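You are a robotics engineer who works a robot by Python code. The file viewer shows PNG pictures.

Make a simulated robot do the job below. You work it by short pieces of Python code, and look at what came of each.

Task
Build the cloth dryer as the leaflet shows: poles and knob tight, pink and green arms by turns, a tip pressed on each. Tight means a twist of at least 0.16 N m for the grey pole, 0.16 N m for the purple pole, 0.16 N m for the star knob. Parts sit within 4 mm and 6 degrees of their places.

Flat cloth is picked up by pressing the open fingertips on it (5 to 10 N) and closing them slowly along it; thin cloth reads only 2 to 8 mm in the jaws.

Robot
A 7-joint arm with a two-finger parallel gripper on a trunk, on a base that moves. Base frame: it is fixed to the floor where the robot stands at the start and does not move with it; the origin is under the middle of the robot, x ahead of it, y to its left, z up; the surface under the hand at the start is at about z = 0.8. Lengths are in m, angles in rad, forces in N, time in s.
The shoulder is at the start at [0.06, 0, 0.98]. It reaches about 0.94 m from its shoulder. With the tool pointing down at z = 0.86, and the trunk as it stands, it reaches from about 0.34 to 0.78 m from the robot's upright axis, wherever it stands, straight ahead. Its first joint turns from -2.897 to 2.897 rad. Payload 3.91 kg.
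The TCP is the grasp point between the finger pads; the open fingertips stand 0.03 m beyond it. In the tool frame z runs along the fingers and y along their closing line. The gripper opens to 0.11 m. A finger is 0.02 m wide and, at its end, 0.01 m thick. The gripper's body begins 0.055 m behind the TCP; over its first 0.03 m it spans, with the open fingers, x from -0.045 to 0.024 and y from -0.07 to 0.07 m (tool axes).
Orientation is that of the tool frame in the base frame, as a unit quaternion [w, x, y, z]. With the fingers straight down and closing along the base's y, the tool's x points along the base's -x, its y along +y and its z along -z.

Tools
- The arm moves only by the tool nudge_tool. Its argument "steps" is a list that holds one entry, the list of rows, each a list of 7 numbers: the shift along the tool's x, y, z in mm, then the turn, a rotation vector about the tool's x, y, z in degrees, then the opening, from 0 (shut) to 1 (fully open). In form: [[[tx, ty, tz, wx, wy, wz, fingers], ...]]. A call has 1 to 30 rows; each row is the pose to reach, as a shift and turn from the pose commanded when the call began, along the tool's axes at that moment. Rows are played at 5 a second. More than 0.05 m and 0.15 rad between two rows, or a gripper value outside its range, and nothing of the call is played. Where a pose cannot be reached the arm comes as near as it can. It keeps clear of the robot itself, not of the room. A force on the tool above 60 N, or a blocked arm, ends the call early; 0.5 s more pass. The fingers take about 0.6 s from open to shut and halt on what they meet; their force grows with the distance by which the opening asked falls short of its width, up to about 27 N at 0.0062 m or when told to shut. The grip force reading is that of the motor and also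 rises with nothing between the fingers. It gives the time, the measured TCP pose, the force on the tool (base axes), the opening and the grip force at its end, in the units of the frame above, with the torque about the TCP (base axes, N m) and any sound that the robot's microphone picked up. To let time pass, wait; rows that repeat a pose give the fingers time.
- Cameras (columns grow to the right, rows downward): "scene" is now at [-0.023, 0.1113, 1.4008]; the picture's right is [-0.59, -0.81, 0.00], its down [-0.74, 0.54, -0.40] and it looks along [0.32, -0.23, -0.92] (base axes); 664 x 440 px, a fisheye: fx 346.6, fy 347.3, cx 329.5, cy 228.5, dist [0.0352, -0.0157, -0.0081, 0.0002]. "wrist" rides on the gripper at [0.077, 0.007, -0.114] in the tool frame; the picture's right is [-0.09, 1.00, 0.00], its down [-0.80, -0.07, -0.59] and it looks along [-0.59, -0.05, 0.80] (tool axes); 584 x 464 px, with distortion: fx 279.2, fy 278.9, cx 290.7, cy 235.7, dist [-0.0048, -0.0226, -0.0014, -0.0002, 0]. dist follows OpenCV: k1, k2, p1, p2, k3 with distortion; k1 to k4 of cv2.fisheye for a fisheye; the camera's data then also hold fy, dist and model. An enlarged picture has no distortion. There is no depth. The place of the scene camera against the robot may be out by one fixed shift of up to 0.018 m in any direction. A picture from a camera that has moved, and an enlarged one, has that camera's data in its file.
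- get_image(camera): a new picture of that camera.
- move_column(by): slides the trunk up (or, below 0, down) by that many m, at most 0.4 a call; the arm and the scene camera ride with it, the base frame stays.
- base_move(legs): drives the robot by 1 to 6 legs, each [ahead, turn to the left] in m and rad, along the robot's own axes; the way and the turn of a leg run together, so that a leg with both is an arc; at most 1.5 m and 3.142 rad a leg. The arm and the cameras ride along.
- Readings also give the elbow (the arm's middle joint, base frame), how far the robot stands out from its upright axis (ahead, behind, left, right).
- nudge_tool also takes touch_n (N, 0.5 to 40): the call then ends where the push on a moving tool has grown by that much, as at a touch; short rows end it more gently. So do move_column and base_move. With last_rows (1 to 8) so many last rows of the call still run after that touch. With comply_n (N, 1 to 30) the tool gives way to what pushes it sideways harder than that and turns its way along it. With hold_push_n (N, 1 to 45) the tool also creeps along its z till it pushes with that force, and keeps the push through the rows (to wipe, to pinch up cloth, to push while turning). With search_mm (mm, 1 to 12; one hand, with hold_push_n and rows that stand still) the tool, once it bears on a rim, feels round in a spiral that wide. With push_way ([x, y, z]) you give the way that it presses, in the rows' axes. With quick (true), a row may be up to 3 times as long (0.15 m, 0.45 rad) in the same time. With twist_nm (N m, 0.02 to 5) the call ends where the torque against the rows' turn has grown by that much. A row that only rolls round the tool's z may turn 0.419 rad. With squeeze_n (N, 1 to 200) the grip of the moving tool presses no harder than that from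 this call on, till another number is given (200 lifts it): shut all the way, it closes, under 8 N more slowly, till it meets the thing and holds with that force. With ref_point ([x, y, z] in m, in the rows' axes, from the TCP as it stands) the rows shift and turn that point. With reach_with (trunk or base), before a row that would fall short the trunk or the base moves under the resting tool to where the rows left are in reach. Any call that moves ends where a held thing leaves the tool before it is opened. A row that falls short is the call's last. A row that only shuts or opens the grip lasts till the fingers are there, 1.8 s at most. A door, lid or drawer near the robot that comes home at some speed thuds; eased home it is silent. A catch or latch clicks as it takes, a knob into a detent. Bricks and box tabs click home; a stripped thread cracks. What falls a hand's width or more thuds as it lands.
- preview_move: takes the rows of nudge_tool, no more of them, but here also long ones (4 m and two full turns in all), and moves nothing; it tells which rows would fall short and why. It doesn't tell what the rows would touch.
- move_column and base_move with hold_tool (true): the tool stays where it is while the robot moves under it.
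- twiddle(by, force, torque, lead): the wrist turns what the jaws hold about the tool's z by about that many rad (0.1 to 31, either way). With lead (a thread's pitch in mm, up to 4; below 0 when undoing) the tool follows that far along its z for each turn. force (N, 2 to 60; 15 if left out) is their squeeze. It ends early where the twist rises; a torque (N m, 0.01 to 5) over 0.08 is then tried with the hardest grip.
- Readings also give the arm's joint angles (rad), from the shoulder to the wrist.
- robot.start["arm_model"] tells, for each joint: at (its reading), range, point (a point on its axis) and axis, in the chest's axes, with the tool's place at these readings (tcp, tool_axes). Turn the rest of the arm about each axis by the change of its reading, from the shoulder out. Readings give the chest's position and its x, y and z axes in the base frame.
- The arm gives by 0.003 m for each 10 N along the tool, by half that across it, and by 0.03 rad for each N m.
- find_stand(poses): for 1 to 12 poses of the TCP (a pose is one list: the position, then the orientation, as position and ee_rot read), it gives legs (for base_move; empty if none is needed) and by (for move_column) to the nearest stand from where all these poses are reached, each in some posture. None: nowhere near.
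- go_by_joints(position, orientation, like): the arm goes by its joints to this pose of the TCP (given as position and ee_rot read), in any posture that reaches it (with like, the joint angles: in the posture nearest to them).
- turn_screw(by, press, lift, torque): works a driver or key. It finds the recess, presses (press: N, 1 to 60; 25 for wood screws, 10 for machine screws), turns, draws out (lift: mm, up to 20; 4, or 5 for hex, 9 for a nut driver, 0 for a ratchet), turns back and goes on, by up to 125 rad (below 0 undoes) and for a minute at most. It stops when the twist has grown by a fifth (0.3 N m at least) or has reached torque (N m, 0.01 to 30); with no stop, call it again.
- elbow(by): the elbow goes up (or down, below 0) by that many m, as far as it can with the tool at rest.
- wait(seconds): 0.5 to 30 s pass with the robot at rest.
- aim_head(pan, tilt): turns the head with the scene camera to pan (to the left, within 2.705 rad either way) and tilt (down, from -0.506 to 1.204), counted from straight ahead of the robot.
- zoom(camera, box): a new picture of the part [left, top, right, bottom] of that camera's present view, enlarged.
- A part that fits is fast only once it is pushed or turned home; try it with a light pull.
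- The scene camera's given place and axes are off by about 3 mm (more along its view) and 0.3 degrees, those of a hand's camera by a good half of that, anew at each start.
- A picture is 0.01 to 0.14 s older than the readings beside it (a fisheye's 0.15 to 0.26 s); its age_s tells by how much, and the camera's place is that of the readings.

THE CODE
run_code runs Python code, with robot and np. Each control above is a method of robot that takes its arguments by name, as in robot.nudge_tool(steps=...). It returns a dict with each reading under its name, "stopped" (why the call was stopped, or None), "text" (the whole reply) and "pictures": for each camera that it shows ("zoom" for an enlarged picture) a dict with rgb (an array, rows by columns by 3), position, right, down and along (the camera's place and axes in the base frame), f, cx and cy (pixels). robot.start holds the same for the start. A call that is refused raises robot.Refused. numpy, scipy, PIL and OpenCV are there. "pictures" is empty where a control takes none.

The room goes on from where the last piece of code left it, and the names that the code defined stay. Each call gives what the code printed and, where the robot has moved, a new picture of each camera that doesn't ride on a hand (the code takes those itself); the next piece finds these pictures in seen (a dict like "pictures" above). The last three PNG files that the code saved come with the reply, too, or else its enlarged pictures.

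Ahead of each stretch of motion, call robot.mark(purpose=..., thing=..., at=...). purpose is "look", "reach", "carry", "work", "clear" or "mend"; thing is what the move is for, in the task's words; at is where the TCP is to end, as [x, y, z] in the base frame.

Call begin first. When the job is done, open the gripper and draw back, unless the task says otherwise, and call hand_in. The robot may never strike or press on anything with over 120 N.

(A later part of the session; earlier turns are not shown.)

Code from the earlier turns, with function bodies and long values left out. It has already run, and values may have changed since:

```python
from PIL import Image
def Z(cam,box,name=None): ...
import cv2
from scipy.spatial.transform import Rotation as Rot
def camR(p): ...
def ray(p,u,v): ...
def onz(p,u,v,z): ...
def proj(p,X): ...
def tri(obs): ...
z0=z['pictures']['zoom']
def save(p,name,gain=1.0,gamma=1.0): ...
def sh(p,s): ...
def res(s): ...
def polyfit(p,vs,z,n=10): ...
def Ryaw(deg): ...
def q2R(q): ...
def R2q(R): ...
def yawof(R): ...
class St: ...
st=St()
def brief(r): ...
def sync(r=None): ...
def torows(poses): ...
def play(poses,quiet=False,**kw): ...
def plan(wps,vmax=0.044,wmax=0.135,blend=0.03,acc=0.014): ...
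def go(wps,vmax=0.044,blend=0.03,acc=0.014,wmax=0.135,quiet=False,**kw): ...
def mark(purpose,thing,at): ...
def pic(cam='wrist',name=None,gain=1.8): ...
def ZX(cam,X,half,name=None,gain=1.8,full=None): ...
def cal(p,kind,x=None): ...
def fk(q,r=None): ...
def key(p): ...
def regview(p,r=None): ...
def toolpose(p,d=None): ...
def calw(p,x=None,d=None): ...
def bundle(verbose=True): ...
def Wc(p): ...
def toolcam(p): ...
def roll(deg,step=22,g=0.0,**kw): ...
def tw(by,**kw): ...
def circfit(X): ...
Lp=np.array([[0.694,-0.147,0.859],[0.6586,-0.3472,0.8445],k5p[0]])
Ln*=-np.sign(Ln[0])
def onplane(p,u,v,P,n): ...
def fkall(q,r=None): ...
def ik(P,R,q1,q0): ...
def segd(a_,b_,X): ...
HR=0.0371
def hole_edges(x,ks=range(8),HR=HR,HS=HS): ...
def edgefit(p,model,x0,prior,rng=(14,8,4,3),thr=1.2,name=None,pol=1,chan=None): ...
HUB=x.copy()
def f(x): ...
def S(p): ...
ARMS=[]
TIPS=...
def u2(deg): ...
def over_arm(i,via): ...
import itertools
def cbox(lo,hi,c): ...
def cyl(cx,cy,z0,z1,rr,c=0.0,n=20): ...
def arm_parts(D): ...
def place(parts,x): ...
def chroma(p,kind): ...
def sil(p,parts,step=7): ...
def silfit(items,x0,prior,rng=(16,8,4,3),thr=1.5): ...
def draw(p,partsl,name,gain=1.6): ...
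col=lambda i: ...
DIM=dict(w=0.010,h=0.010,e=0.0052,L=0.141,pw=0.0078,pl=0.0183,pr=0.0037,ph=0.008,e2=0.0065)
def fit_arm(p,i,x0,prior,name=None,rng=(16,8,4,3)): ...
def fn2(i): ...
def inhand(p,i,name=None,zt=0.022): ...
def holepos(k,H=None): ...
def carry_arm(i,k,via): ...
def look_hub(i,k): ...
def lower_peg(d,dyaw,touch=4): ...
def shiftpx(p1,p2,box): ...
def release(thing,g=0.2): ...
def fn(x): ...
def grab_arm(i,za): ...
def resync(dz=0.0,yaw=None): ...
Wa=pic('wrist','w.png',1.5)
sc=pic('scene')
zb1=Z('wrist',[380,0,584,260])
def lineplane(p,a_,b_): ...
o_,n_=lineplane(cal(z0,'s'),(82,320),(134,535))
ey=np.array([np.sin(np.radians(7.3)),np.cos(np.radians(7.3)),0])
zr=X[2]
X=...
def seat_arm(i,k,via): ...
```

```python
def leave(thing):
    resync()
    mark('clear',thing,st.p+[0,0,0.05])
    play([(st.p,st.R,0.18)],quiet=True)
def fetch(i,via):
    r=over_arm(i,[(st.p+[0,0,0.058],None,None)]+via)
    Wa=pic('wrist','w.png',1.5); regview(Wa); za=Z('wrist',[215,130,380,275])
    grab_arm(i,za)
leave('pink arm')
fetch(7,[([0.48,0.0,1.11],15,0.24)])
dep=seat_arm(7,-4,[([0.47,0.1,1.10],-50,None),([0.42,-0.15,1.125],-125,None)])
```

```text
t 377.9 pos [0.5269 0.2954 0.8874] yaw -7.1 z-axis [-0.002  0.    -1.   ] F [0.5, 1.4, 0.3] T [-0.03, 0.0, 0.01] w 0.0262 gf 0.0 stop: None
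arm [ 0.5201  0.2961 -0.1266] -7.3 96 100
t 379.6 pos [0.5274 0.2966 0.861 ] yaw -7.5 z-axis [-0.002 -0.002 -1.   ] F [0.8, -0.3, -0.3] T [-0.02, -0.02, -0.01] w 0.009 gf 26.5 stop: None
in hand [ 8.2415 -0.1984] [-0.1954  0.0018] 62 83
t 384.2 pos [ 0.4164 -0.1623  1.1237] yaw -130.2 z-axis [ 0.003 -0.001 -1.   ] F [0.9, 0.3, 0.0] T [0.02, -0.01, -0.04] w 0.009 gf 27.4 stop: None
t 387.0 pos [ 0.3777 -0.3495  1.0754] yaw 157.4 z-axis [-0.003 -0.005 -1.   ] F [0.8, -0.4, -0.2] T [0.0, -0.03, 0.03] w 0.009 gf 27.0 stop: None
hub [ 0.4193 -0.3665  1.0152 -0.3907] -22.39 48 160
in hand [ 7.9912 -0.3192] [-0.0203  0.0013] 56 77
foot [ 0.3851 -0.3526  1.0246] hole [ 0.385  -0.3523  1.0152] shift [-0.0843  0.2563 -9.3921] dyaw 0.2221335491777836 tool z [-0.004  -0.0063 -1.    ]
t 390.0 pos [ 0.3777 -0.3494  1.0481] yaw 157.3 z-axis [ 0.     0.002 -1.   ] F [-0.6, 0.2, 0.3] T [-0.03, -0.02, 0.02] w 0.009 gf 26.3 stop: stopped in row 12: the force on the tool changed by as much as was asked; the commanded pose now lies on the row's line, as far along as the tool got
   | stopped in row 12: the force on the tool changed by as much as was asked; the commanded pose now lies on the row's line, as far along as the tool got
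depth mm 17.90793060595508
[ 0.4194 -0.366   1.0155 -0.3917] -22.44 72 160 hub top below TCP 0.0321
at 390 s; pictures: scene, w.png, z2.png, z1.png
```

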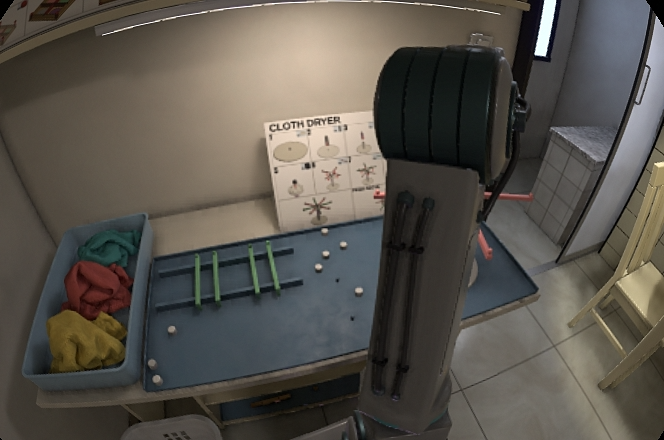

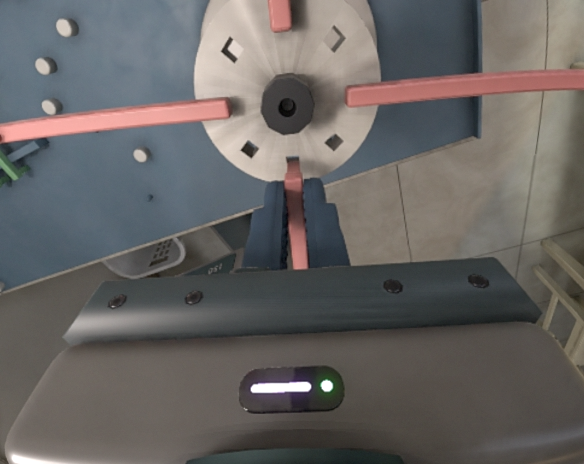

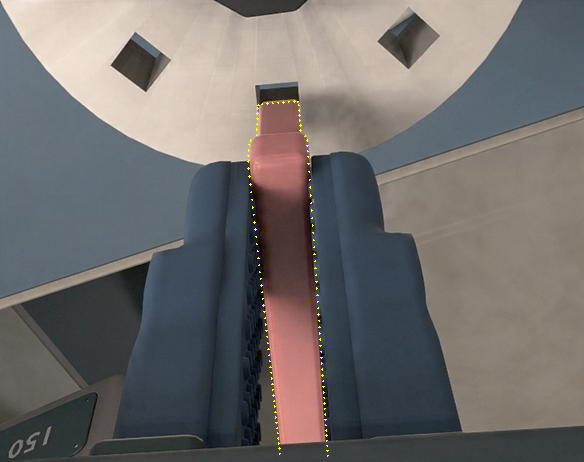

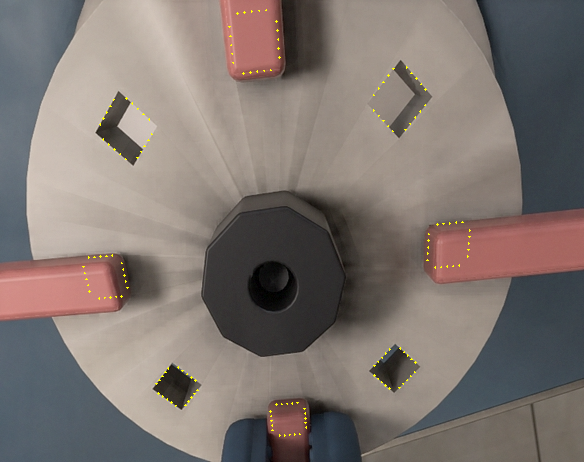

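```python
FILLED={0,2,4,6}; RH=0.052
def hubmodel(p,tk=None,RHx=None):
    cam=np.array(p['position'])
    an=[t for t in np.radians(np.arange(0,360,4)) if (cam[:2]-HUB[:2]-0.052*np.array([np.cos(t),np.sin(t)]))@np.array([np.cos(t),np.sin(t)])<-0.003
        and min(abs((np.degrees(t-HUB[3])-45*k+180)%360-180) for k in FILLED|({tk%8} if tk is not None else set()))>11
        and (tk is None or abs((np.degrees(t-HUB[3])-45*tk+180)%360-180)>24)]
    def model(x):
        rr=x[4] if len(x)>4 else RH
        E=hole_edges(x,[k for k in range(8) if k not in FILLED])
        if tk is not None: E=[e for e in E if not(e[3]==tk%8 and (e[0][:2]-x[:2])@u2(np.degrees(x[3])+45*tk)>HR-0.002)]
        for t in an:
            er=np.array([np.cos(t),np.sin(t),0]); E.append((np.array(x[:3])+rr*er,-er,np.array([-er[1],er[0],0]),-1))
        return E
    return model
zw=Z('wrist',[160,0,430,210])
xx,n,m=edgefit(Wc(zw),hubmodel(Wc(zw),4),np.r_[HUB,0.052],np.array([0.003,0.003,0.003,0.03,0.002]),name='z3.png'); print(xx,n,m); RH=xx[4]
def look_hub(i,k):
    Wh=pic('wrist','w.png',1.3); regview(Wh); zh=Z('wrist',[165,0,425,205])
    H,n,m=edgefit(Wc(zh),hubmodel(Wc(zh),k),HUB,np.array([0.002,0.002,0.0005,0.005]),name='z3.png',rng=(10,6,3,3)); print('hub',H,np.degrees(H[3]).round(2),n,m)
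    assert np.linalg.norm(H[:3]-HUB[:3])<0.0025
    zi=Z('wrist',[215,130,380,275]); x,n,m=inhand(zi,i,'z2.png'); print('in hand',x[:2]*1000,np.degrees(x[2:]),n,m)
    Pt,Rt=toolpose(zh); foot=Pt+Rt@np.array([x[0],x[1],0.0503]); hp,a_=holepos(k,H)
    dyaw=(a_-(yawof(Rt)+np.degrees(x[2]))+180)%360-180
    print('foot',foot,'hole',hp,'shift',(hp-foot)*1000,'dyaw',dyaw)
    return hp-foot,dyaw
def seat_arm(i,k,via):
    d,dyaw=carry_arm(i,k,via)
    assert np.linalg.norm(d[:2])<0.0045 and abs(dyaw)<2
    r,b_=lower_peg(d,dyaw); FILLED.add(k%8)
    Wh=pic('wrist'); regview(Wh); zw=Z('wrist',[160,0,430,210])
    H,n,m=edgefit(Wc(zw),hubmodel(Wc(zw),k),HUB,np.array([0.003,0.003,0.003,0.005]),name='z1.png',rng=(10,6,3,3)); dep=toolpose(zw)[0][2]-H[2]
    print(H,n,m,'hub top below TCP %.4f'%dep)
    return dep
leave('pink arm')
fetch(1,[([0.42,-0.22,1.115],-120,0.24),([0.46,-0.08,1.07],-45,0.24)])
dep=seat_arm(1,1,[([0.48,-0.08,1.12],3,None)])
```

```text
[ 0.4194 -0.366   1.0154 -0.3917  0.052 ] 121 142
t 395.0 pos [ 0.4457 -0.1292  1.0865] yaw -71.4 z-axis [ 0.002 -0.004 -1.   ] F [0.1, -0.5, 1.0] T [0.0, 0.02, 0.01] w 0.0261 gf 0.1 stop: None
t 397.8 pos [0.4892 0.0291 0.8874] yaw -7.5 z-axis [ 0.002 -0.    -1.   ] F [-0.2, -0.1, -0.3] T [-0.01, 0.03, 0.0] w 0.0261 gf 0.0 stop: None
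arm [ 0.4852  0.0284 -0.1286] -7.4 67 99
t 399.4 pos [0.4929 0.0284 0.8618] yaw -7.5 z-axis [ 0.002 -0.002 -1.   ] F [0.6, -0.2, 0.7] T [-0.02, -0.04, 0.0] w 0.0091 gf 27.0 stop: None
in hand [ 8.6053 -0.1724] [-0.0446  0.0025] 49 83
t 403.3 pos [ 0.4609 -0.3495  1.0773] yaw 22.7 z-axis [ 0.    -0.002 -1.   ] F [0.8, -0.1, 0.0] T [-0.02, -0.02, 0.0] w 0.0091 gf 27.0 stop: None
hub [ 0.4193 -0.3663  1.0152 -0.3927] -22.5 88 123
in hand [ 8.4105 -0.0309] [-0.0215  0.0023] 54 77
foot [ 0.4529 -0.3529  1.0253] hole [ 0.4536 -0.3521  1.0152] shift [  0.6892   0.7998 -10.0725] dyaw -0.13171472619009705
t 406.1 pos [ 0.4615 -0.3477  1.0488] yaw 22.7 z-axis [-0.002 -0.002 -1.   ] F [-0.2, -0.8, 0.1] T [-0.02, 0.03, -0.01] w 0.0091 gf 26.8 stop: stopped in row 12: the force on the tool changed by as much as was asked; the commanded pose now lies on the row's line, as far along as the tool got
   | stopped in row 12: the force on the tool changed by as much as was asked; the commanded pose now lies on the row's line, as far along as the tool got
depth mm 16.527468940433778
[ 0.4195 -0.366   1.0158 -0.391 ] 80 116 hub top below TCP 0.0323
at 406 s; pictures: scene, z3.png, z2.png, z1.png
```

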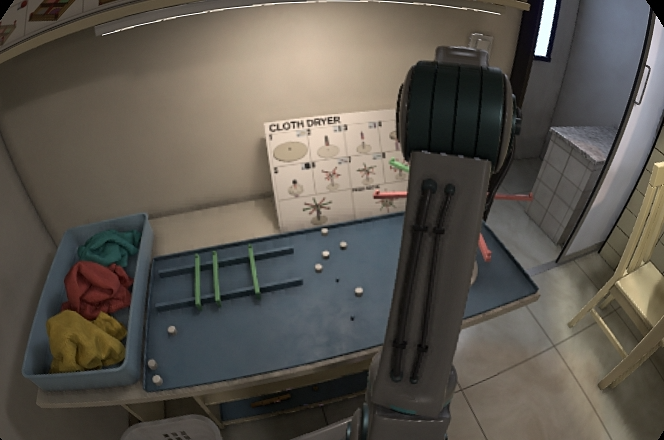

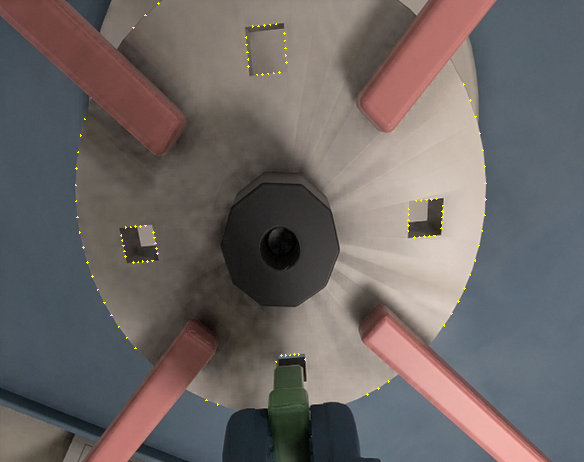

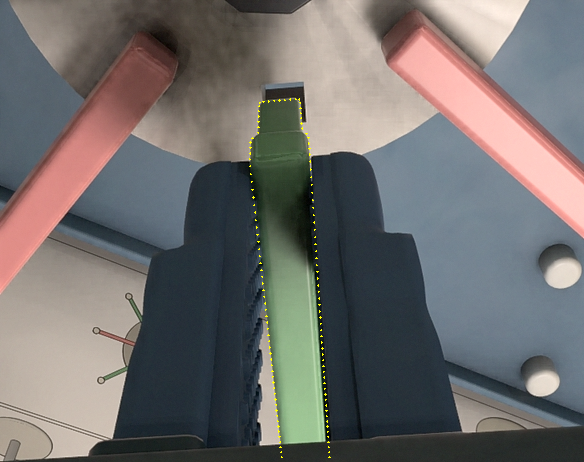

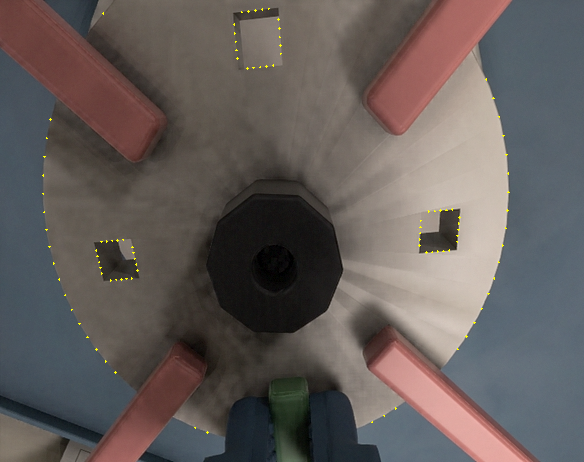

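```python
def plan(wps,vmax=0.046,wmax=0.142,blend=0.03,acc=0.015,split=False):
    P=[st.p];Rs=[st.R];G=[st.g]
    for p,R,g in wps:
        P.append(np.array(p,float)); Rs.append(Rs[-1] if R is None else (Ryaw(R) if np.isscalar(R) else R)); G.append(G[-1] if g is None else g)
    k=vmax/wmax; dp=[];dr=[];dg=[]
    for i in range(len(P)-1):
        rv=Rot.from_matrix(Rs[i+1]@Rs[i].T).as_rotvec()
        L=max(np.linalg.norm(P[i+1]-P[i]),np.linalg.norm(rv)*k,1e-3); n=max(1,int(np.ceil(L/0.0005)))
        for j in range(n):
            t=j/n; dp.append(P[i]+t*(P[i+1]-P[i])); dr.append(Rot.from_rotvec(rv*t).as_matrix()@Rs[i]); dg.append(G[i]+t*(G[i+1]-G[i]))
    dp.append(P[-1]);dr.append(Rs[-1]);dg.append(G[-1]); dp=np.array(dp);dr=np.array(dr);N=len(dp); L=(N-1)*0.0005
    def prof(L):
        for n in range(1,200):
            v=np.array([min(vmax,acc*(i+0.7),acc*(n-i-0.3)) for i in range(n)])
            if v.sum()>=L: return np.cumsum(v)/v.sum()
    def samp(s):
        out=[]
        for si in s:
            i=int(round(si)); h=int(min(blend/0.0005,i,N-1-i))
            out.append((dp[i-h:i+h+1].mean(0),Rot.from_matrix(dr[i-h:i+h+1]).mean().as_matrix(),dg[i]))
        return out
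    s=prof(L)
    if not split: return samp(s*(N-1))
    if len(s)<=30: return [samp(s*(N-1))]
    s=prof(L/2); return [samp(s*(N-1)/2),samp((1+s)*(N-1)/2)]
def go(wps,vmax=0.046,blend=0.03,acc=0.015,wmax=0.142,quiet=False,**kw):
    for ps in plan(wps,vmax=vmax,blend=blend,acc=acc,wmax=wmax,split=True):
        r=play(ps,quiet=quiet,**kw)
        if r['stopped']: raise RuntimeError(r['stopped'])
    return r
def leave(thing):
    resync()
    mark('clear',thing,st.p+[0,0,0.05])
    play([(st.p,st.R,0.16)],quiet=True)
leave('green arm')
fetch(2,[([0.48,-0.12,1.105],3,0.24)])
dep=seat_arm(2,-1,[([0.48,-0.05,1.12],-28,None)])
```

```text
t 410.4 pos [0.4976 0.0741 0.8861] yaw -7.6 z-axis [ 0.006 -0.    -1.   ] F [0.4, -1.0, 0.6] T [-0.05, -0.02, -0.01] w 0.026 gf 0.0 stop: None
arm [ 0.4908  0.0735 -0.1316] -7.5 77 101
t 412.1 pos [0.4979 0.0729 0.862 ] yaw -7.6 z-axis [ 0.006 -0.    -1.   ] F [-0.2, -0.3, 0.0] T [0.02, -0.02, 0.02] w 0.0089 gf 27.1 stop: None
in hand [8.5864 0.1316] [0.0501 0.0017] 49 77
t 416.1 pos [ 0.4382 -0.4071  1.0759] yaw -67.6 z-axis [ 0.001 -0.003 -1.   ] F [0.6, 0.1, 0.1] T [0.03, -0.02, 0.01] w 0.0089 gf 27.7 stop: None
hub [ 0.4196 -0.3659  1.0156 -0.3922] -22.47 73 97
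in hand [8.4675 0.2254] [-0.0637  0.0016] 40 73
foot [ 0.4346 -0.3997  1.0253] hole [ 0.4338 -0.4002  1.0156] shift [-0.7594 -0.4603 -9.7515] dyaw 0.1509261793614769
t 419.0 pos [ 0.4366 -0.4086  1.0489] yaw -67.6 z-axis [ 0.001 -0.003 -1.   ] F [-0.1, 0.7, 0.3] T [0.02, 0.04, 0.0] w 0.0089 gf 26.8 stop: stopped in row 12: the force on the tool changed by as much as was asked; the commanded pose now lies on the row's line, as far along as the tool got
   | stopped in row 12: the force on the tool changed by as much as was asked; the commanded pose now lies on the row's line, as far along as the tool got
depth mm 16.748534818356255
[ 0.4197 -0.3666  1.0152 -0.3916] 71 90 hub top below TCP 0.0332
at 419 s; pictures: scene, z3.png, z2.png, z1.png
```

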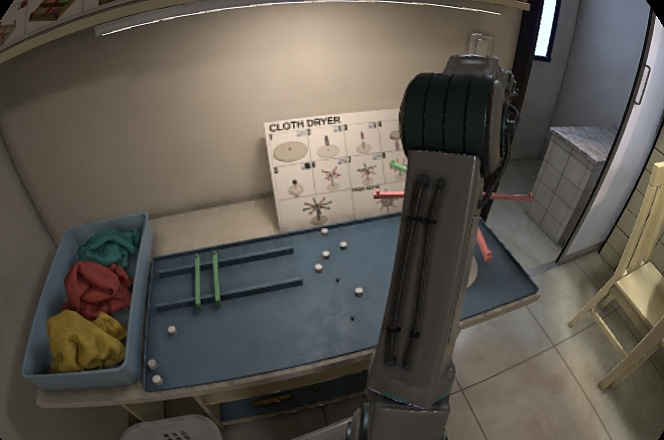

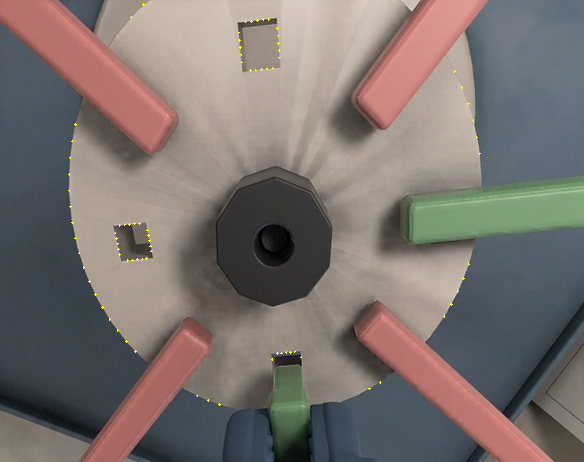

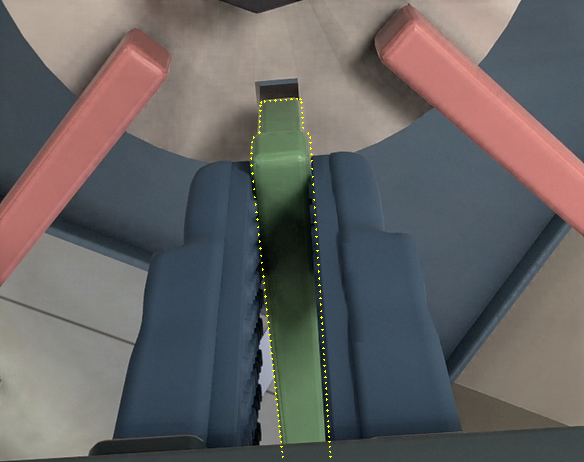

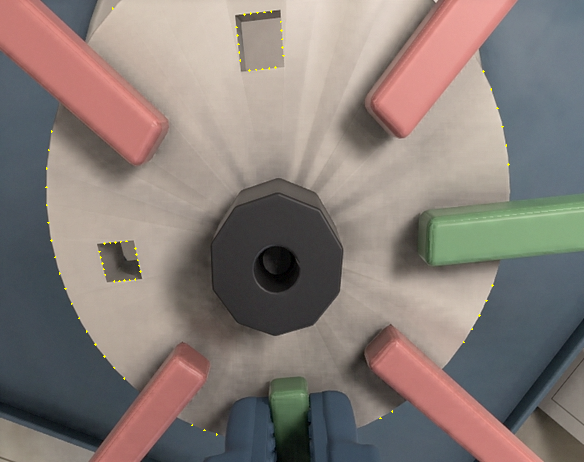

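```python
leave('green arm')
fetch(4,[([0.48,-0.08,1.105],-25,0.24)])
dep=seat_arm(4,3,[([0.46,-0.03,1.125],45,None)])
```

```text
t 423.9 pos [0.5091 0.1629 0.8873] yaw -7.6 z-axis [ 0.004 -0.004 -1.   ] F [0.0, -0.4, -0.2] T [0.01, -0.01, -0.04] w 0.0258 gf 0.0 stop: None
arm [ 0.5027  0.1625 -0.1278] -7.3 84 98
t 425.4 pos [0.5093 0.1619 0.8613] yaw -7.0 z-axis [ 0.004 -0.006 -1.   ] F [0.0, -0.2, 1.9] T [-0.02, -0.01, 0.0] w 0.009 gf 27.3 stop: None
in hand [7.9118 0.1248] [0.016 0.002] 41 74
t 429.9 pos [ 0.4018 -0.3243  1.0767] yaw 112.3 z-axis [ 0.001  0.002 -1.   ] F [-0.3, 0.5, -0.5] T [0.0, 0.05, -0.04] w 0.009 gf 27.4 stop: None
hub [ 0.4195 -0.3661  1.0155 -0.3929] -22.51 48 72
in hand [7.6875 0.1537] [-0.3661  0.0023] 51 78
foot [ 0.4037 -0.3311  1.0258] hole [ 0.4053 -0.3319  1.0155] shift [  1.5831  -0.7591 -10.3103] dyaw 0.5249131949941557
t 432.7 pos [ 0.4024 -0.3261  1.0493] yaw 113.1 z-axis [ 0.002 -0.001 -1.   ] F [1.0, 0.6, 0.1] T [0.04, 0.04, 0.0] w 0.009 gf 26.8 stop: stopped in row 12: the force on the tool changed by as much as was asked; the commanded pose now lies on the row's line, as far along as the tool got
   | stopped in row 12: the force on the tool changed by as much as was asked; the commanded pose now lies on the row's line, as far along as the tool got
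depth mm 15.78967293660627
[ 0.4197 -0.3666  1.0154 -0.394 ] 46 65 hub top below TCP 0.0332
at 433 s; pictures: scene, z3.png, z2.png, z1.png
```

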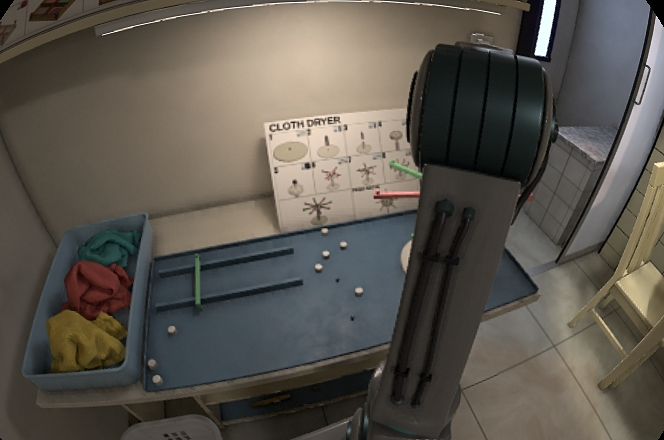

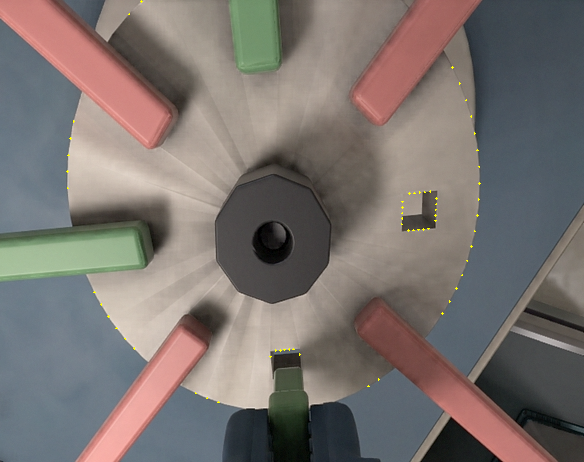

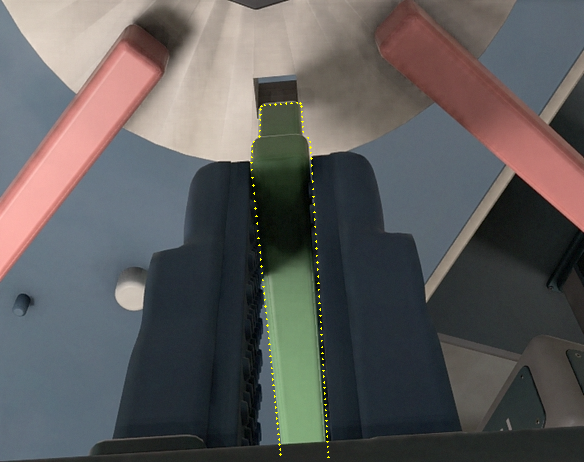

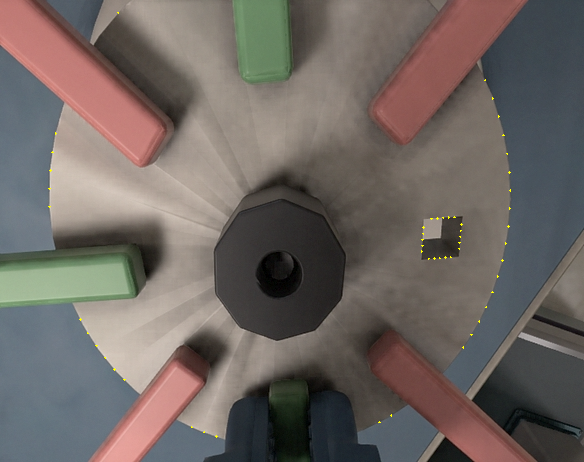

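```python
leave('green arm')
fetch(5,[([0.46,-0.06,1.11],45,0.24)])
dep=seat_arm(5,-3,[([0.46,-0.02,1.125],-70,None)])
```

```text
t 437.9 pos [0.5149 0.2053 0.8865] yaw -7.1 z-axis [ 0.002 -0.004 -1.   ] F [-0.6, -1.5, -0.6] T [-0.01, 0.01, 0.03] w 0.0261 gf 0.0 stop: None
arm [ 0.5079  0.2068 -0.128 ] -7.3 84 100
t 439.4 pos [0.5176 0.2064 0.8625] yaw -7.1 z-axis [ 0.002 -0.004 -1.   ] F [0.4, 0.9, 0.7] T [0.02, -0.06, 0.03] w 0.0088 gf 26.5 stop: None
in hand [8.7693 0.1726] [-0.5253  0.0021] 53 78
t 444.7 pos [ 0.3795 -0.3828  1.075 ] yaw -157.4 z-axis [-0.003 -0.005 -1.   ] F [1.2, 0.0, -1.0] T [0.04, 0.01, -0.05] w 0.0088 gf 27.5 stop: None
hub [ 0.4195 -0.3655  1.0148 -0.3924] -22.48 31 47
in hand [ 8.6604 -0.3279] [-0.4759  0.0009] 37 63
foot [ 0.3862 -0.3798  1.0246] hole [ 0.3852 -0.3797  1.0148] shift [-0.9863  0.0965 -9.7463] dyaw 0.3271762706187644
t 447.7 pos [ 0.3767 -0.3837  1.0486] yaw -157.3 z-axis [-0.003 -0.005 -1.   ] F [-0.6, -1.3, 1.3] T [0.03, 0.0, 0.01] w 0.0088 gf 27.0 stop: stopped in row 12: the force on the tool changed by as much as was asked; the commanded pose now lies on the row's line, as far along as the tool got
   | stopped in row 12: the force on the tool changed by as much as was asked; the commanded pose now lies on the row's line, as far along as the tool got
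depth mm 17.053724958789207
[ 0.4193 -0.3667  1.0152 -0.3931] 26 40 hub top below TCP 0.0330
at 448 s; pictures: scene, z3.png, z2.png, z1.png
```

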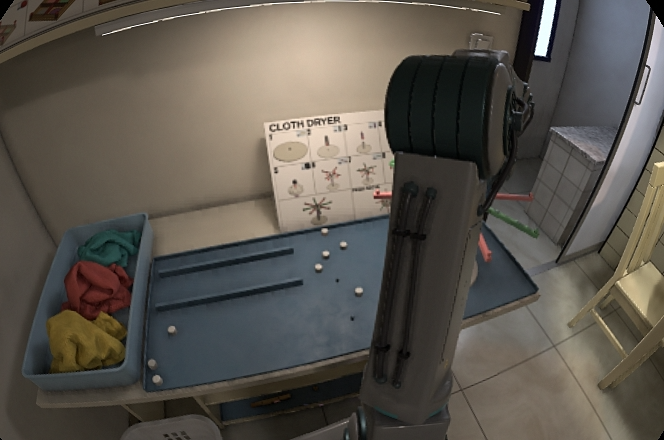

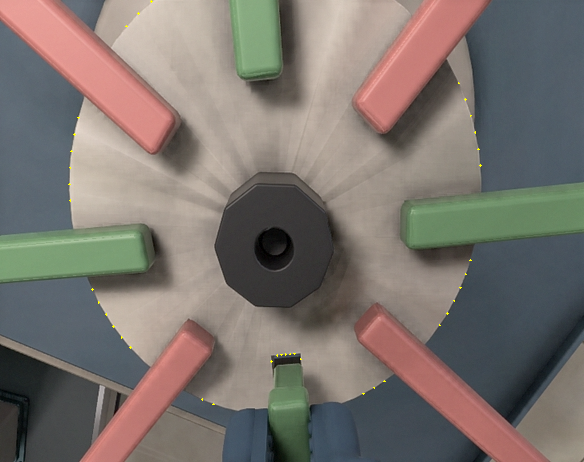

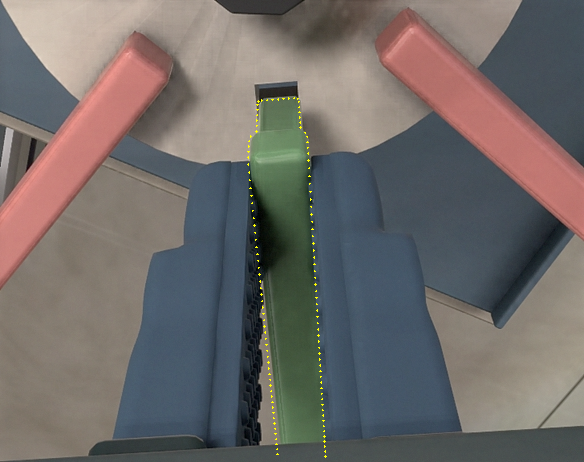

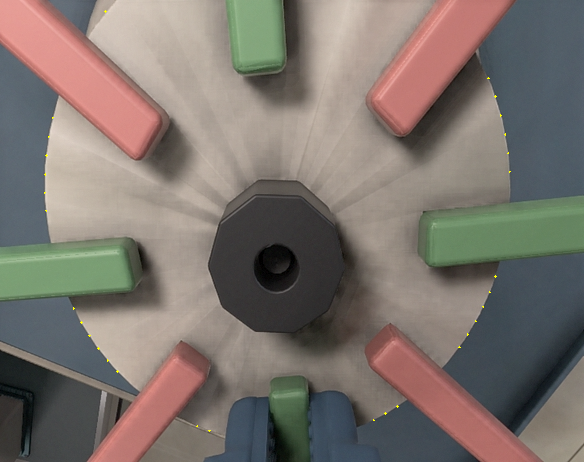

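```python
TIPS=np.array(TIPS); RP=HR+DIM['L']
def pinpos(k): return np.r_[HUB[:2]+RP*u2(np.degrees(HUB[3])+45*k),1.028]
def drypts(tipped=range(8)):
    X=[]
    for k in range(8):
        a_=np.degrees(HUB[3])+45*k; er=np.r_[u2(a_),0]; et=np.r_[u2(a_+90),0]
        for rr in np.r_[np.arange(0.03,0.18,0.01),0.185]:
            for s_ in (-0.005,0.005):
                for zz in (1.010,1.026): X.append(np.r_[HUB[:2],zz]+rr*er+s_*et)
        for t in range(0,360,45): X.append(np.r_[pinpos(k)[:2]+(0.0095 if k in tipped else 0.004)*u2(t),1.040 if k in tipped else 1.033])
    return np.array(X)
BOX=[([-0.03,-0.072,-0.118],[0.03,0.072,-0.055]),([-0.047,-0.025,-0.11],[0,0.025,-0.055]),([0.03,-0.02,-0.165],[0.108,0.033,-0.082]),([-0.011,-0.033,-0.06],[0.011,0.033,0.03])]
def gclear(P,R,X):
    Y=(X-P)@R; d=[np.linalg.norm(np.maximum(0,np.maximum(np.array(lo)-Y,Y-np.array(hi))),axis=1).min() for lo,hi in BOX]
    d.append(segd(P-0.125*R[:,2],P-0.205*R[:,2],X)-0.043); return min(d)
def lclear(P,R):
    V=np.array([c_ for lo,hi in BOX for c_ in itertools.product(*zip(lo,hi))])@R.T+P
    V=V[V[:,2]<1.09]; return ((V-Lp[0])@Ln).min() if len(V) else 1
X=drypts()
for j in range(5):
    out=[]
    for yw in range(-180,180,20):
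        c_=min(gclear(np.r_[TIPS[j,:2],zz],Ryaw(yw),X) for zz in np.arange(0.84,1.1,0.02))
        out.append('%d:%.0f/%.0f'%(yw,c_*1000,lclear(np.r_[TIPS[j,:2],0.84],Ryaw(yw))*1000))
    print(j,TIPS[j,:2],' '.join(out))
rr=dict(st.last); rr['chest position']=list(np.array(st.last['chest position'])+[0,0,0.17]); keep=st.last; st.last=rr
for j in range(5):
    az=-np.arctan2(TIPS[j,1],TIPS[j,0]-0.06); o=[]
    for dq in (-0.3,0,0.3):
        q,e=ik(np.r_[TIPS[j,:2],0.84],Ryaw(0),az+dq,np.array([0.2,0.6,0,1.7,0,0.8,0])); pts,axs=fkall(q)
        o.append('fore %.0f j6 %.0f (%.3f)'%(1000*(segd(pts[4],pts[5],X)-0.04),1000*(segd(pts[5]-0.035*axs[5],pts[5]+0.035*axs[5],X)-0.036),e))
    print(j,o)
st.last=keep
print(robot.find_stand(poses=[[*pinpos(k)[:2],1.10,*R2q(Ryaw(-30))] for k in range(8)]+[[*TIPS[j,:2],0.84,*R2q(Ryaw(0))] for j in (3,4,6,7)])['text'])
```

```text
0 [ 0.5183 -0.082 ] -180:38/93 -160:41/94 -140:61/106 -120:64/104 -100:67/105 -80:61/104 -60:51/106 -40:37/111 -20:42/119 0:38/121 20:41/112 40:43/107 60:9/104 80:6/105 100:10/104 120:44/106 140:37/102 160:42/95
1 [ 0.5525 -0.1144] -180:29/60 -160:47/61 -140:49/73 -120:52/71 -100:46/72 -80:36/71 -60:22/72 -40:27/78 -20:24/86 0:29/88 20:31/79 40:0/73 60:0/71 80:6/72 100:36/71 120:22/72 140:27/68 160:24/62
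2 [ 0.565  -0.1681] -180:23/43 -160:28/44 -140:24/56 -120:23/54 -100:7/55 -80:1/54 -60:3/55 -40:0/61 -20:22/69 0:4/71 20:0/62 40:0/56 60:7/54 80:7/55 100:1/54 120:3/55 140:0/51 160:22/45
3 [ 0.6309 -0.1447] -180:74/-11 -160:78/-10 -140:93/2 -120:84/0 -100:69/1 -80:70/-0 -60:71/2 -40:68/7 -20:74/15 0:42/17 20:37/8 40:32/3 60:42/0 80:42/1 100:44/-0 120:71/2 140:68/-3 160:79/-9
4 [ 0.4164 -0.1376] -180:22/174 -160:11/175 -140:13/187 -120:13/185 -100:14/186 -80:13/185 -60:7/187 -40:9/192 -20:6/200 0:25/202 20:9/193 40:0/188 60:0/185 80:0/186 100:10/185 120:0/187 140:0/183 160:0/176
0 ['fore 75 j6 51 (0.000)', 'fore 75 j6 44 (0.000)', 'fore 71 j6 55 (0.000)']
1 ['fore 59 j6 29 (0.000)', 'fore 59 j6 33 (0.000)', 'fore 53 j6 48 (0.000)']
2 ['fore 35 j6 7 (0.000)', 'fore 32 j6 21 (0.000)', 'fore 26 j6 37 (0.000)']
3 ['fore 98 j6 80 (0.000)', 'fore 89 j6 81 (0.000)', 'fore 72 j6 86 (0.000)']
4 ['fore 42 j6 21 (0.000)', 'fore 42 j6 16 (0.000)', 'fore 40 j6 16 (0.000)']
legs: [[0.0, -1.107], [0.1677, 0.0], [0.0, 1.107]]
by: 0.1
at 448 s; pictures: scene
```

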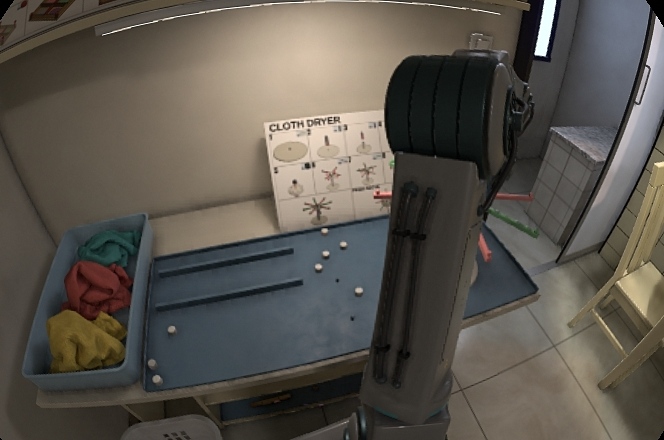

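```python
BOX[2]=([0.03,-0.013,-0.165],[0.106,0.027,-0.082])
keep=st.last
for up in (0.12,0.15,0.18):
    rr=dict(keep); rr['chest position']=list(np.array(keep['chest position'])+[0,0,up]); st.last=rr; o=[]
    for P in [np.r_[pinpos(0)[:2],1.10],np.r_[pinpos(7)[:2],1.10],np.r_[pinpos(4)[:2],1.06],np.r_[TIPS[3,:2],0.84],np.r_[TIPS[7,:2],0.84]]:
        az=-np.arctan2(P[1],P[0]-0.06); q,e=ik(P,Ryaw(-np.degrees(az)),az,np.array([az,0.6,0,1.5,0,0.9,0])); o.append((q[[1,3,5]].round(2).tolist(),round(e,4)))
    print(up,o)
st.last=keep
X=drypts(())
for j in (2,4):
    print(j,' '.join('%d:%.0f'%(yw,1000*min(gclear(np.r_[TIPS[j,:2],zz],Ryaw(yw),X) for zz in np.arange(0.84,1.1,0.02))) for yw in range(-150,30,10)))
```

```text
0.12 [([0.94, 0.71, 1.49], np.float64(0.0)), ([0.94, 0.71, 1.5], np.float64(0.0)), ([0.09, 2.22, 0.82], np.float64(0.0)), ([0.96, 1.48, 0.71], np.float64(0.0)), ([0.73, 2.05, 0.37], np.float64(0.0))]
0.15 [([0.94, 0.8, 1.41], np.float64(0.0)), ([0.94, 0.79, 1.41], np.float64(0.0)), ([0.15, 2.26, 0.73], np.float64(0.0)), ([1.02, 1.46, 0.66], np.float64(0.0)), ([0.8, 2.03, 0.31], np.float64(0.0))]
0.18 [([0.95, 0.86, 1.33], np.float64(0.0)), ([0.95, 0.85, 1.34], np.float64(0.0)), ([0.21, 2.29, 0.64], np.float64(0.0)), ([1.08, 1.43, 0.63], np.float64(0.0)), ([0.88, 2.01, 0.26], np.float64(0.0))]
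2 -150:28 -140:25 -130:23 -120:25 -110:21 -100:9 -90:0 -80:2 -70:4 -60:3 -50:0 -40:5 -30:15 -20:26 -10:26 0:12 10:0 20:0
4 -150:11 -140:15 -130:17 -120:16 -110:12 -100:14 -90:26 -80:14 -70:6 -60:11 -50:12 -40:11 -30:8 -20:10 -10:16 0:25 10:22 20:16
at 448 s; pictures: none, as the robot has not moved
```

```python
resync()
mark('clear','green arm',st.p+[0,0,0.15])
play([(st.p,st.R,0.16)],quiet=True)
r=robot.move_column(by=0.15); st.last=r; brief(r); resync()
Wt=pic('wrist','z3.png',1.3)
def over_tip(j,yaw,via,g=0.30,z=0.868):
    mark('reach','tip',[*TIPS[j,:2],0.8415])
    r=go(via+[([*TIPS[j,:2],z],yaw,g)],blend=0.025)
    Wa=pic('wrist','w.png',1.3); regview(Wa); return Z('wrist',[225,115,365,240])
zt=over_tip(4,-90,[([*TIPS[4,:2],1.11],-90,0.30),([*TIPS[4,:2],1.03],-90,0.30)])
save(zt,'z1.png',1.3,0.8); print(st.last['joint angles'],st.last['elbow'])
```

```text
t 450.6 pos [ 0.3768 -0.3819  1.1964] yaw -157.4 z-axis [-0.003 -0.005 -1.   ] F [0.1, 0.0, 0.7] T [0.0, -0.02, -0.02] w 0.018 gf 0.1 stop: None
t 454.5 pos [ 0.4165 -0.1382  0.8693] yaw -90.2 z-axis [-0.    -0.003 -1.   ] F [0.6, 0.3, 0.0] T [0.01, 0.0, 0.0] w 0.0329 gf 0.1 stop: None
[0.257, 0.67, -0.126, 2.243, 0.314, 0.243, 0.913] [0.3148, -0.07, 1.4055]
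at 454 s; pictures: scene, z3.png, w.png, z1.png
```

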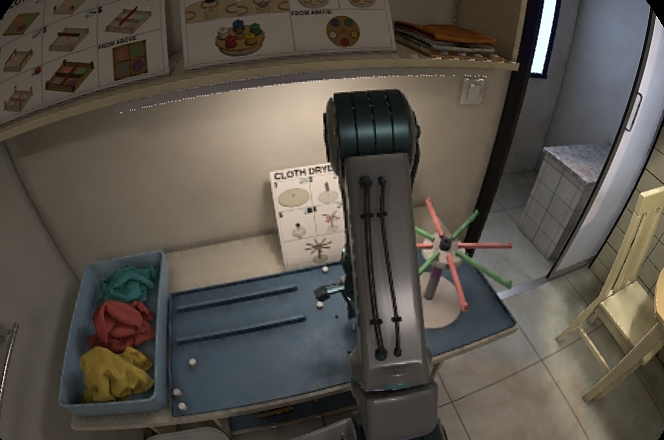

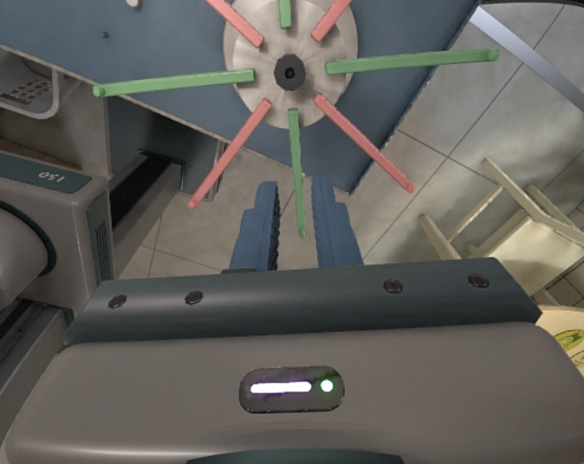

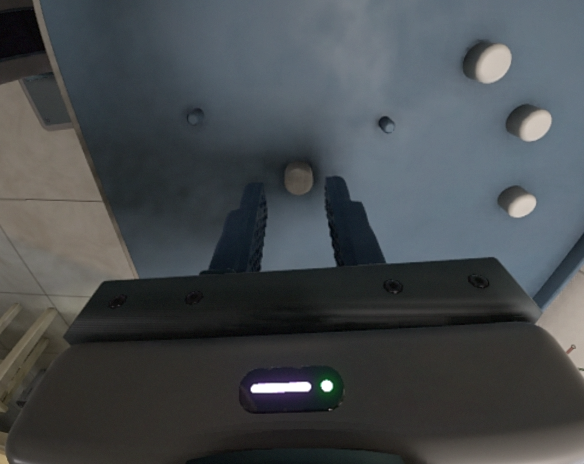

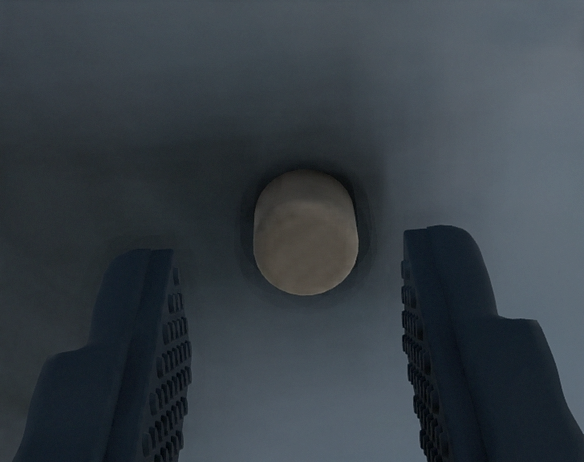

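```python
scH=pic('scene')
print('LED ends',tri([(S(sc),96,32),(S(scH),120,113)]),tri([(S(sc),500,12),(S(scH),487,75)]))
print('shelf corner',tri([(S(sc),530,5),(S(scH),519,65)]))
zs_=Z('wrist',[430,25,584,230])
def tipparts(x,rr,hh,cc=0.002): 
    t=np.arange(24)*2*np.pi/24; ring=lambda q_,z:np.c_[x[0]+q_*np.cos(t),x[1]+q_*np.sin(t),0*t+z]
    return [np.vstack([ring(rr-0.0007,x[2]),ring(rr,x[2]+0.0007),ring(rr,x[2]+hh-cc),ring(rr-0.3*cc,x[2]+hh-0.3*cc),ring(rr-cc,x[2]+hh)])]
FL=0.8078
def fnj(n): return lambda x:tipparts([x[2+2*n],x[3+2*n],FL],x[0],x[1])
x0=np.r_[0.0095,0.016,TIPS[4,:2],TIPS[0,:2],TIPS[1,:2],TIPS[2,:2]]
items=[(Wc(zt),chroma(zt,'white'),fnj(0))]+[(Wc(zs_),chroma(zs_,'white'),fnj(n)) for n in (1,2,3)]
xx,n,m=silfit(items,x0,np.r_[0.002,0.003,[0.004]*8],rng=(20,10,5,3)); print(xx,n,m)
draw(Wc(zt),[fnj(0)(xx)],'z1.png'); draw(Wc(zs_),[fnj(n)(xx) for n in (1,2,3)],'z2.png',1.2)
```

```text
LED ends (array([0.613 , 0.2466, 1.3931]), [3.6, 3.6]) (array([ 0.5423, -0.509 ,  1.3872]), [2.6, 2.6])
shelf corner (array([ 0.5299, -0.5996,  1.418 ]), [0.1, 0.1])
[ 0.009   0.0141  0.4188 -0.1394  0.52   -0.0832  0.5542 -0.1158  0.567  -0.1697] 108 129
at 454 s; pictures: z1.png, z2.png
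```

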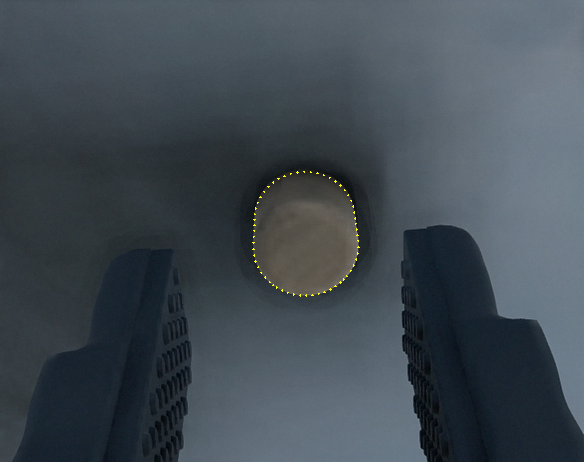

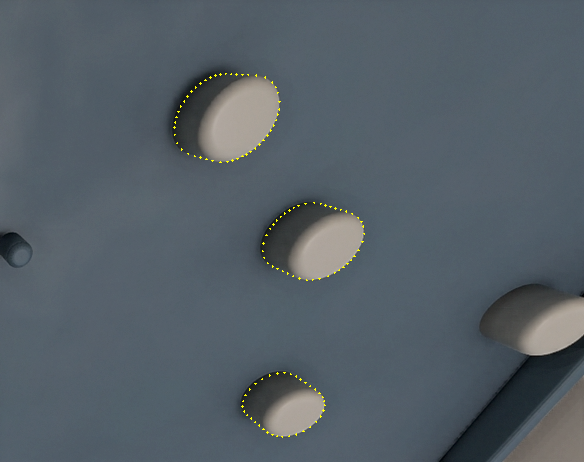

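```python
TR,TH=0.009,0.0141
for n,j in enumerate((4,0,1,2)): TIPS[j,:2]=xx[2+2*n:4+2*n]
def crop(p,box,s,name,gain=1.6):
    im=np.clip(255*(p['rgb']/255*gain)**0.8,0,255).astype(np.uint8)[box[1]:box[3],box[0]:box[2]]
    return cv2.resize(im,None,fx=s,fy=s,interpolation=cv2.INTER_CUBIC)
A=crop(sc,[0,0,200,80],5,None); B=crop(scH,[0,60,200,160],5,None); Image.fromarray(np.vstack([A,B])).save('z1.png')
A=crop(sc,[400,0,560,70],6,None); B=crop(scH,[400,30,560,115],6,None); Image.fromarray(np.vstack([A,B])).save('z2.png')
print(sc['position'],scH['position'])
```

```text
[0.0134 0.1123 1.4381] [0.0135 0.1122 1.588 ]
at 454 s; pictures: z1.png, z2.png
```

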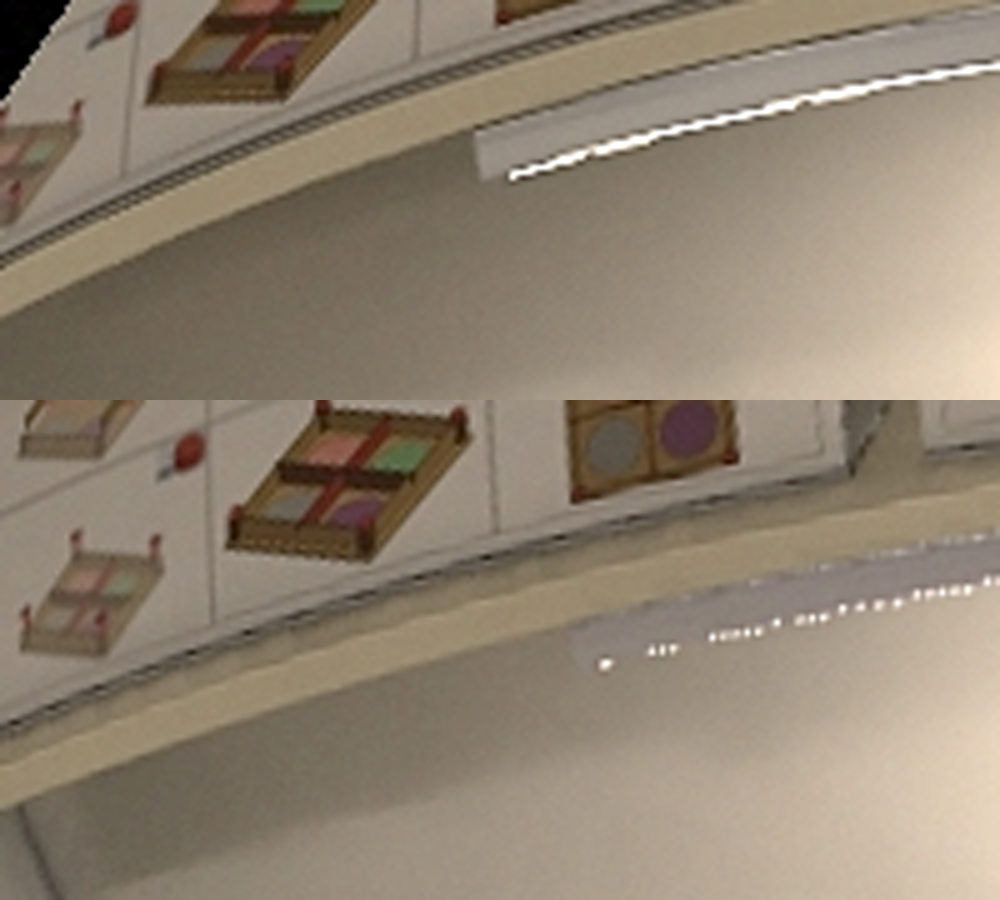

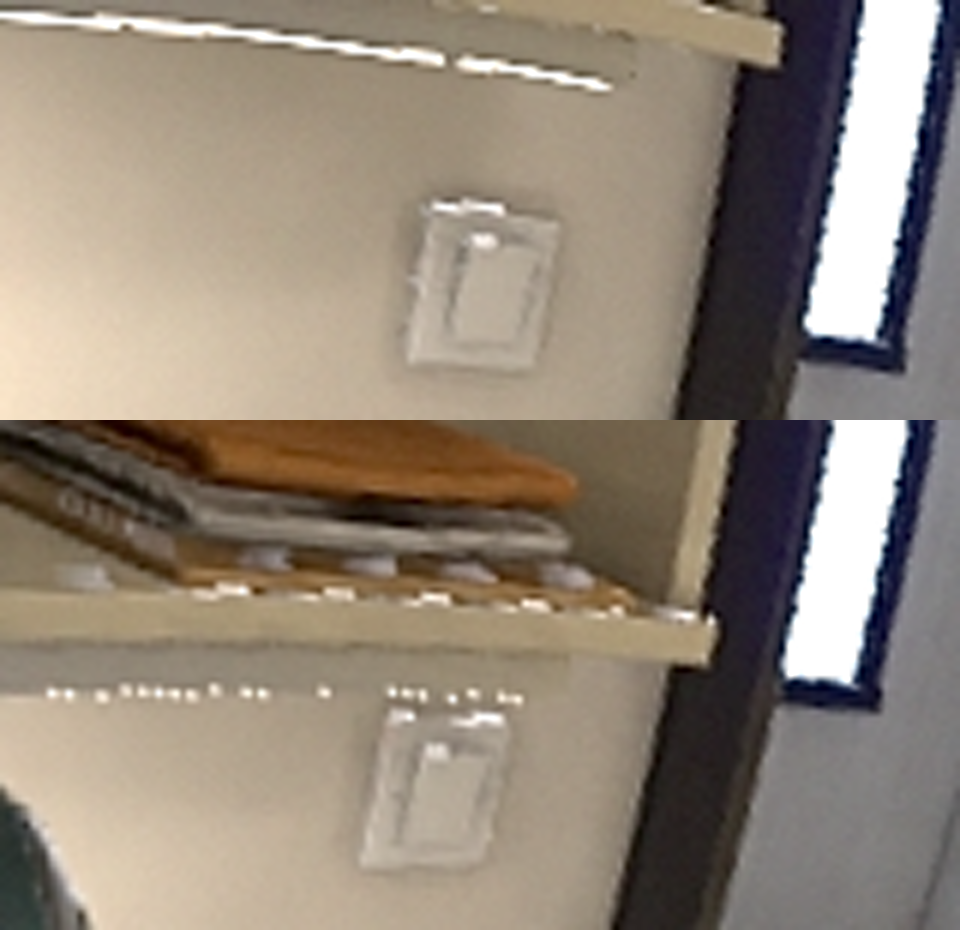

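```python
ex=np.array([np.cos(np.radians(7.3)),-np.sin(np.radians(7.3)),0])
for nm,a_,b_ in (('corner low',(400+780/6-.5,66/6-.5),(400+710/6-.5,30+(665-420)/6-.5)),('lamp low left',(481/5-.5,181/5-.5),(578/5-.5,60+(666-400)/5-.5)),('lamp top left',(473/5-.5,130/5-.5),(570/5-.5,60+(628-400)/5-.5)),('lamp low right',(400+632/6-.5,84/6-.5),(400+563/6-.5,30+(703-420)/6-.5))):
    Xs,e=tri([(S(sc),*a_),(S(scH),*b_)]); print(nm,Xs,round(Xs@ex,3),e)
def shelfclear(P,R,dq=0):
    az=-np.arctan2(P[1],P[0]-0.06); q,e=ik(P,R,az+dq,np.array([az,0.6,0,1.5,0,0.9,np.radians(-yawof(R))-az])); pts,axs=fkall(q)
    L=np.vstack([np.linspace(pts[4],pts[5],20),np.linspace(pts[3],pts[4],5)])
    d=np.hypot(np.maximum(0,0.59-L@ex),np.maximum(0,1.385-L[:,2])); return round(d.min()-0.045,3),pts[4].round(3)
for k in (0,1,7,2):
    print(k,[shelfclear(np.r_[pinpos(k)[:2],zz],Ryaw(-30))[0] for zz in (1.06,1.085,1.10,1.12)])
```

```text
corner low [ 0.5281 -0.5979  1.4048] 0.6 [0.5, 0.5]
lamp low left [0.6551 0.2613 1.384 ] 0.617 [0.4, 0.4]
lamp top left [0.6397 0.2569 1.4034] 0.602 [0.5, 0.5]
lamp low right [ 0.5355 -0.5208  1.386 ] 0.597 [0.5, 0.5]
0 [np.float64(0.057), np.float64(0.037), np.float64(0.026), np.float64(0.009)]
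1 [np.float64(0.046), np.float64(0.028), np.float64(0.017), np.float64(0.001)]
7 [np.float64(0.081), np.float64(0.058), np.float64(0.044), np.float64(0.027)]
2 [np.float64(0.098), np.float64(0.08), np.float64(0.069), np.float64(0.056)]
at 454 s; pictures: none, as the robot has not moved
```

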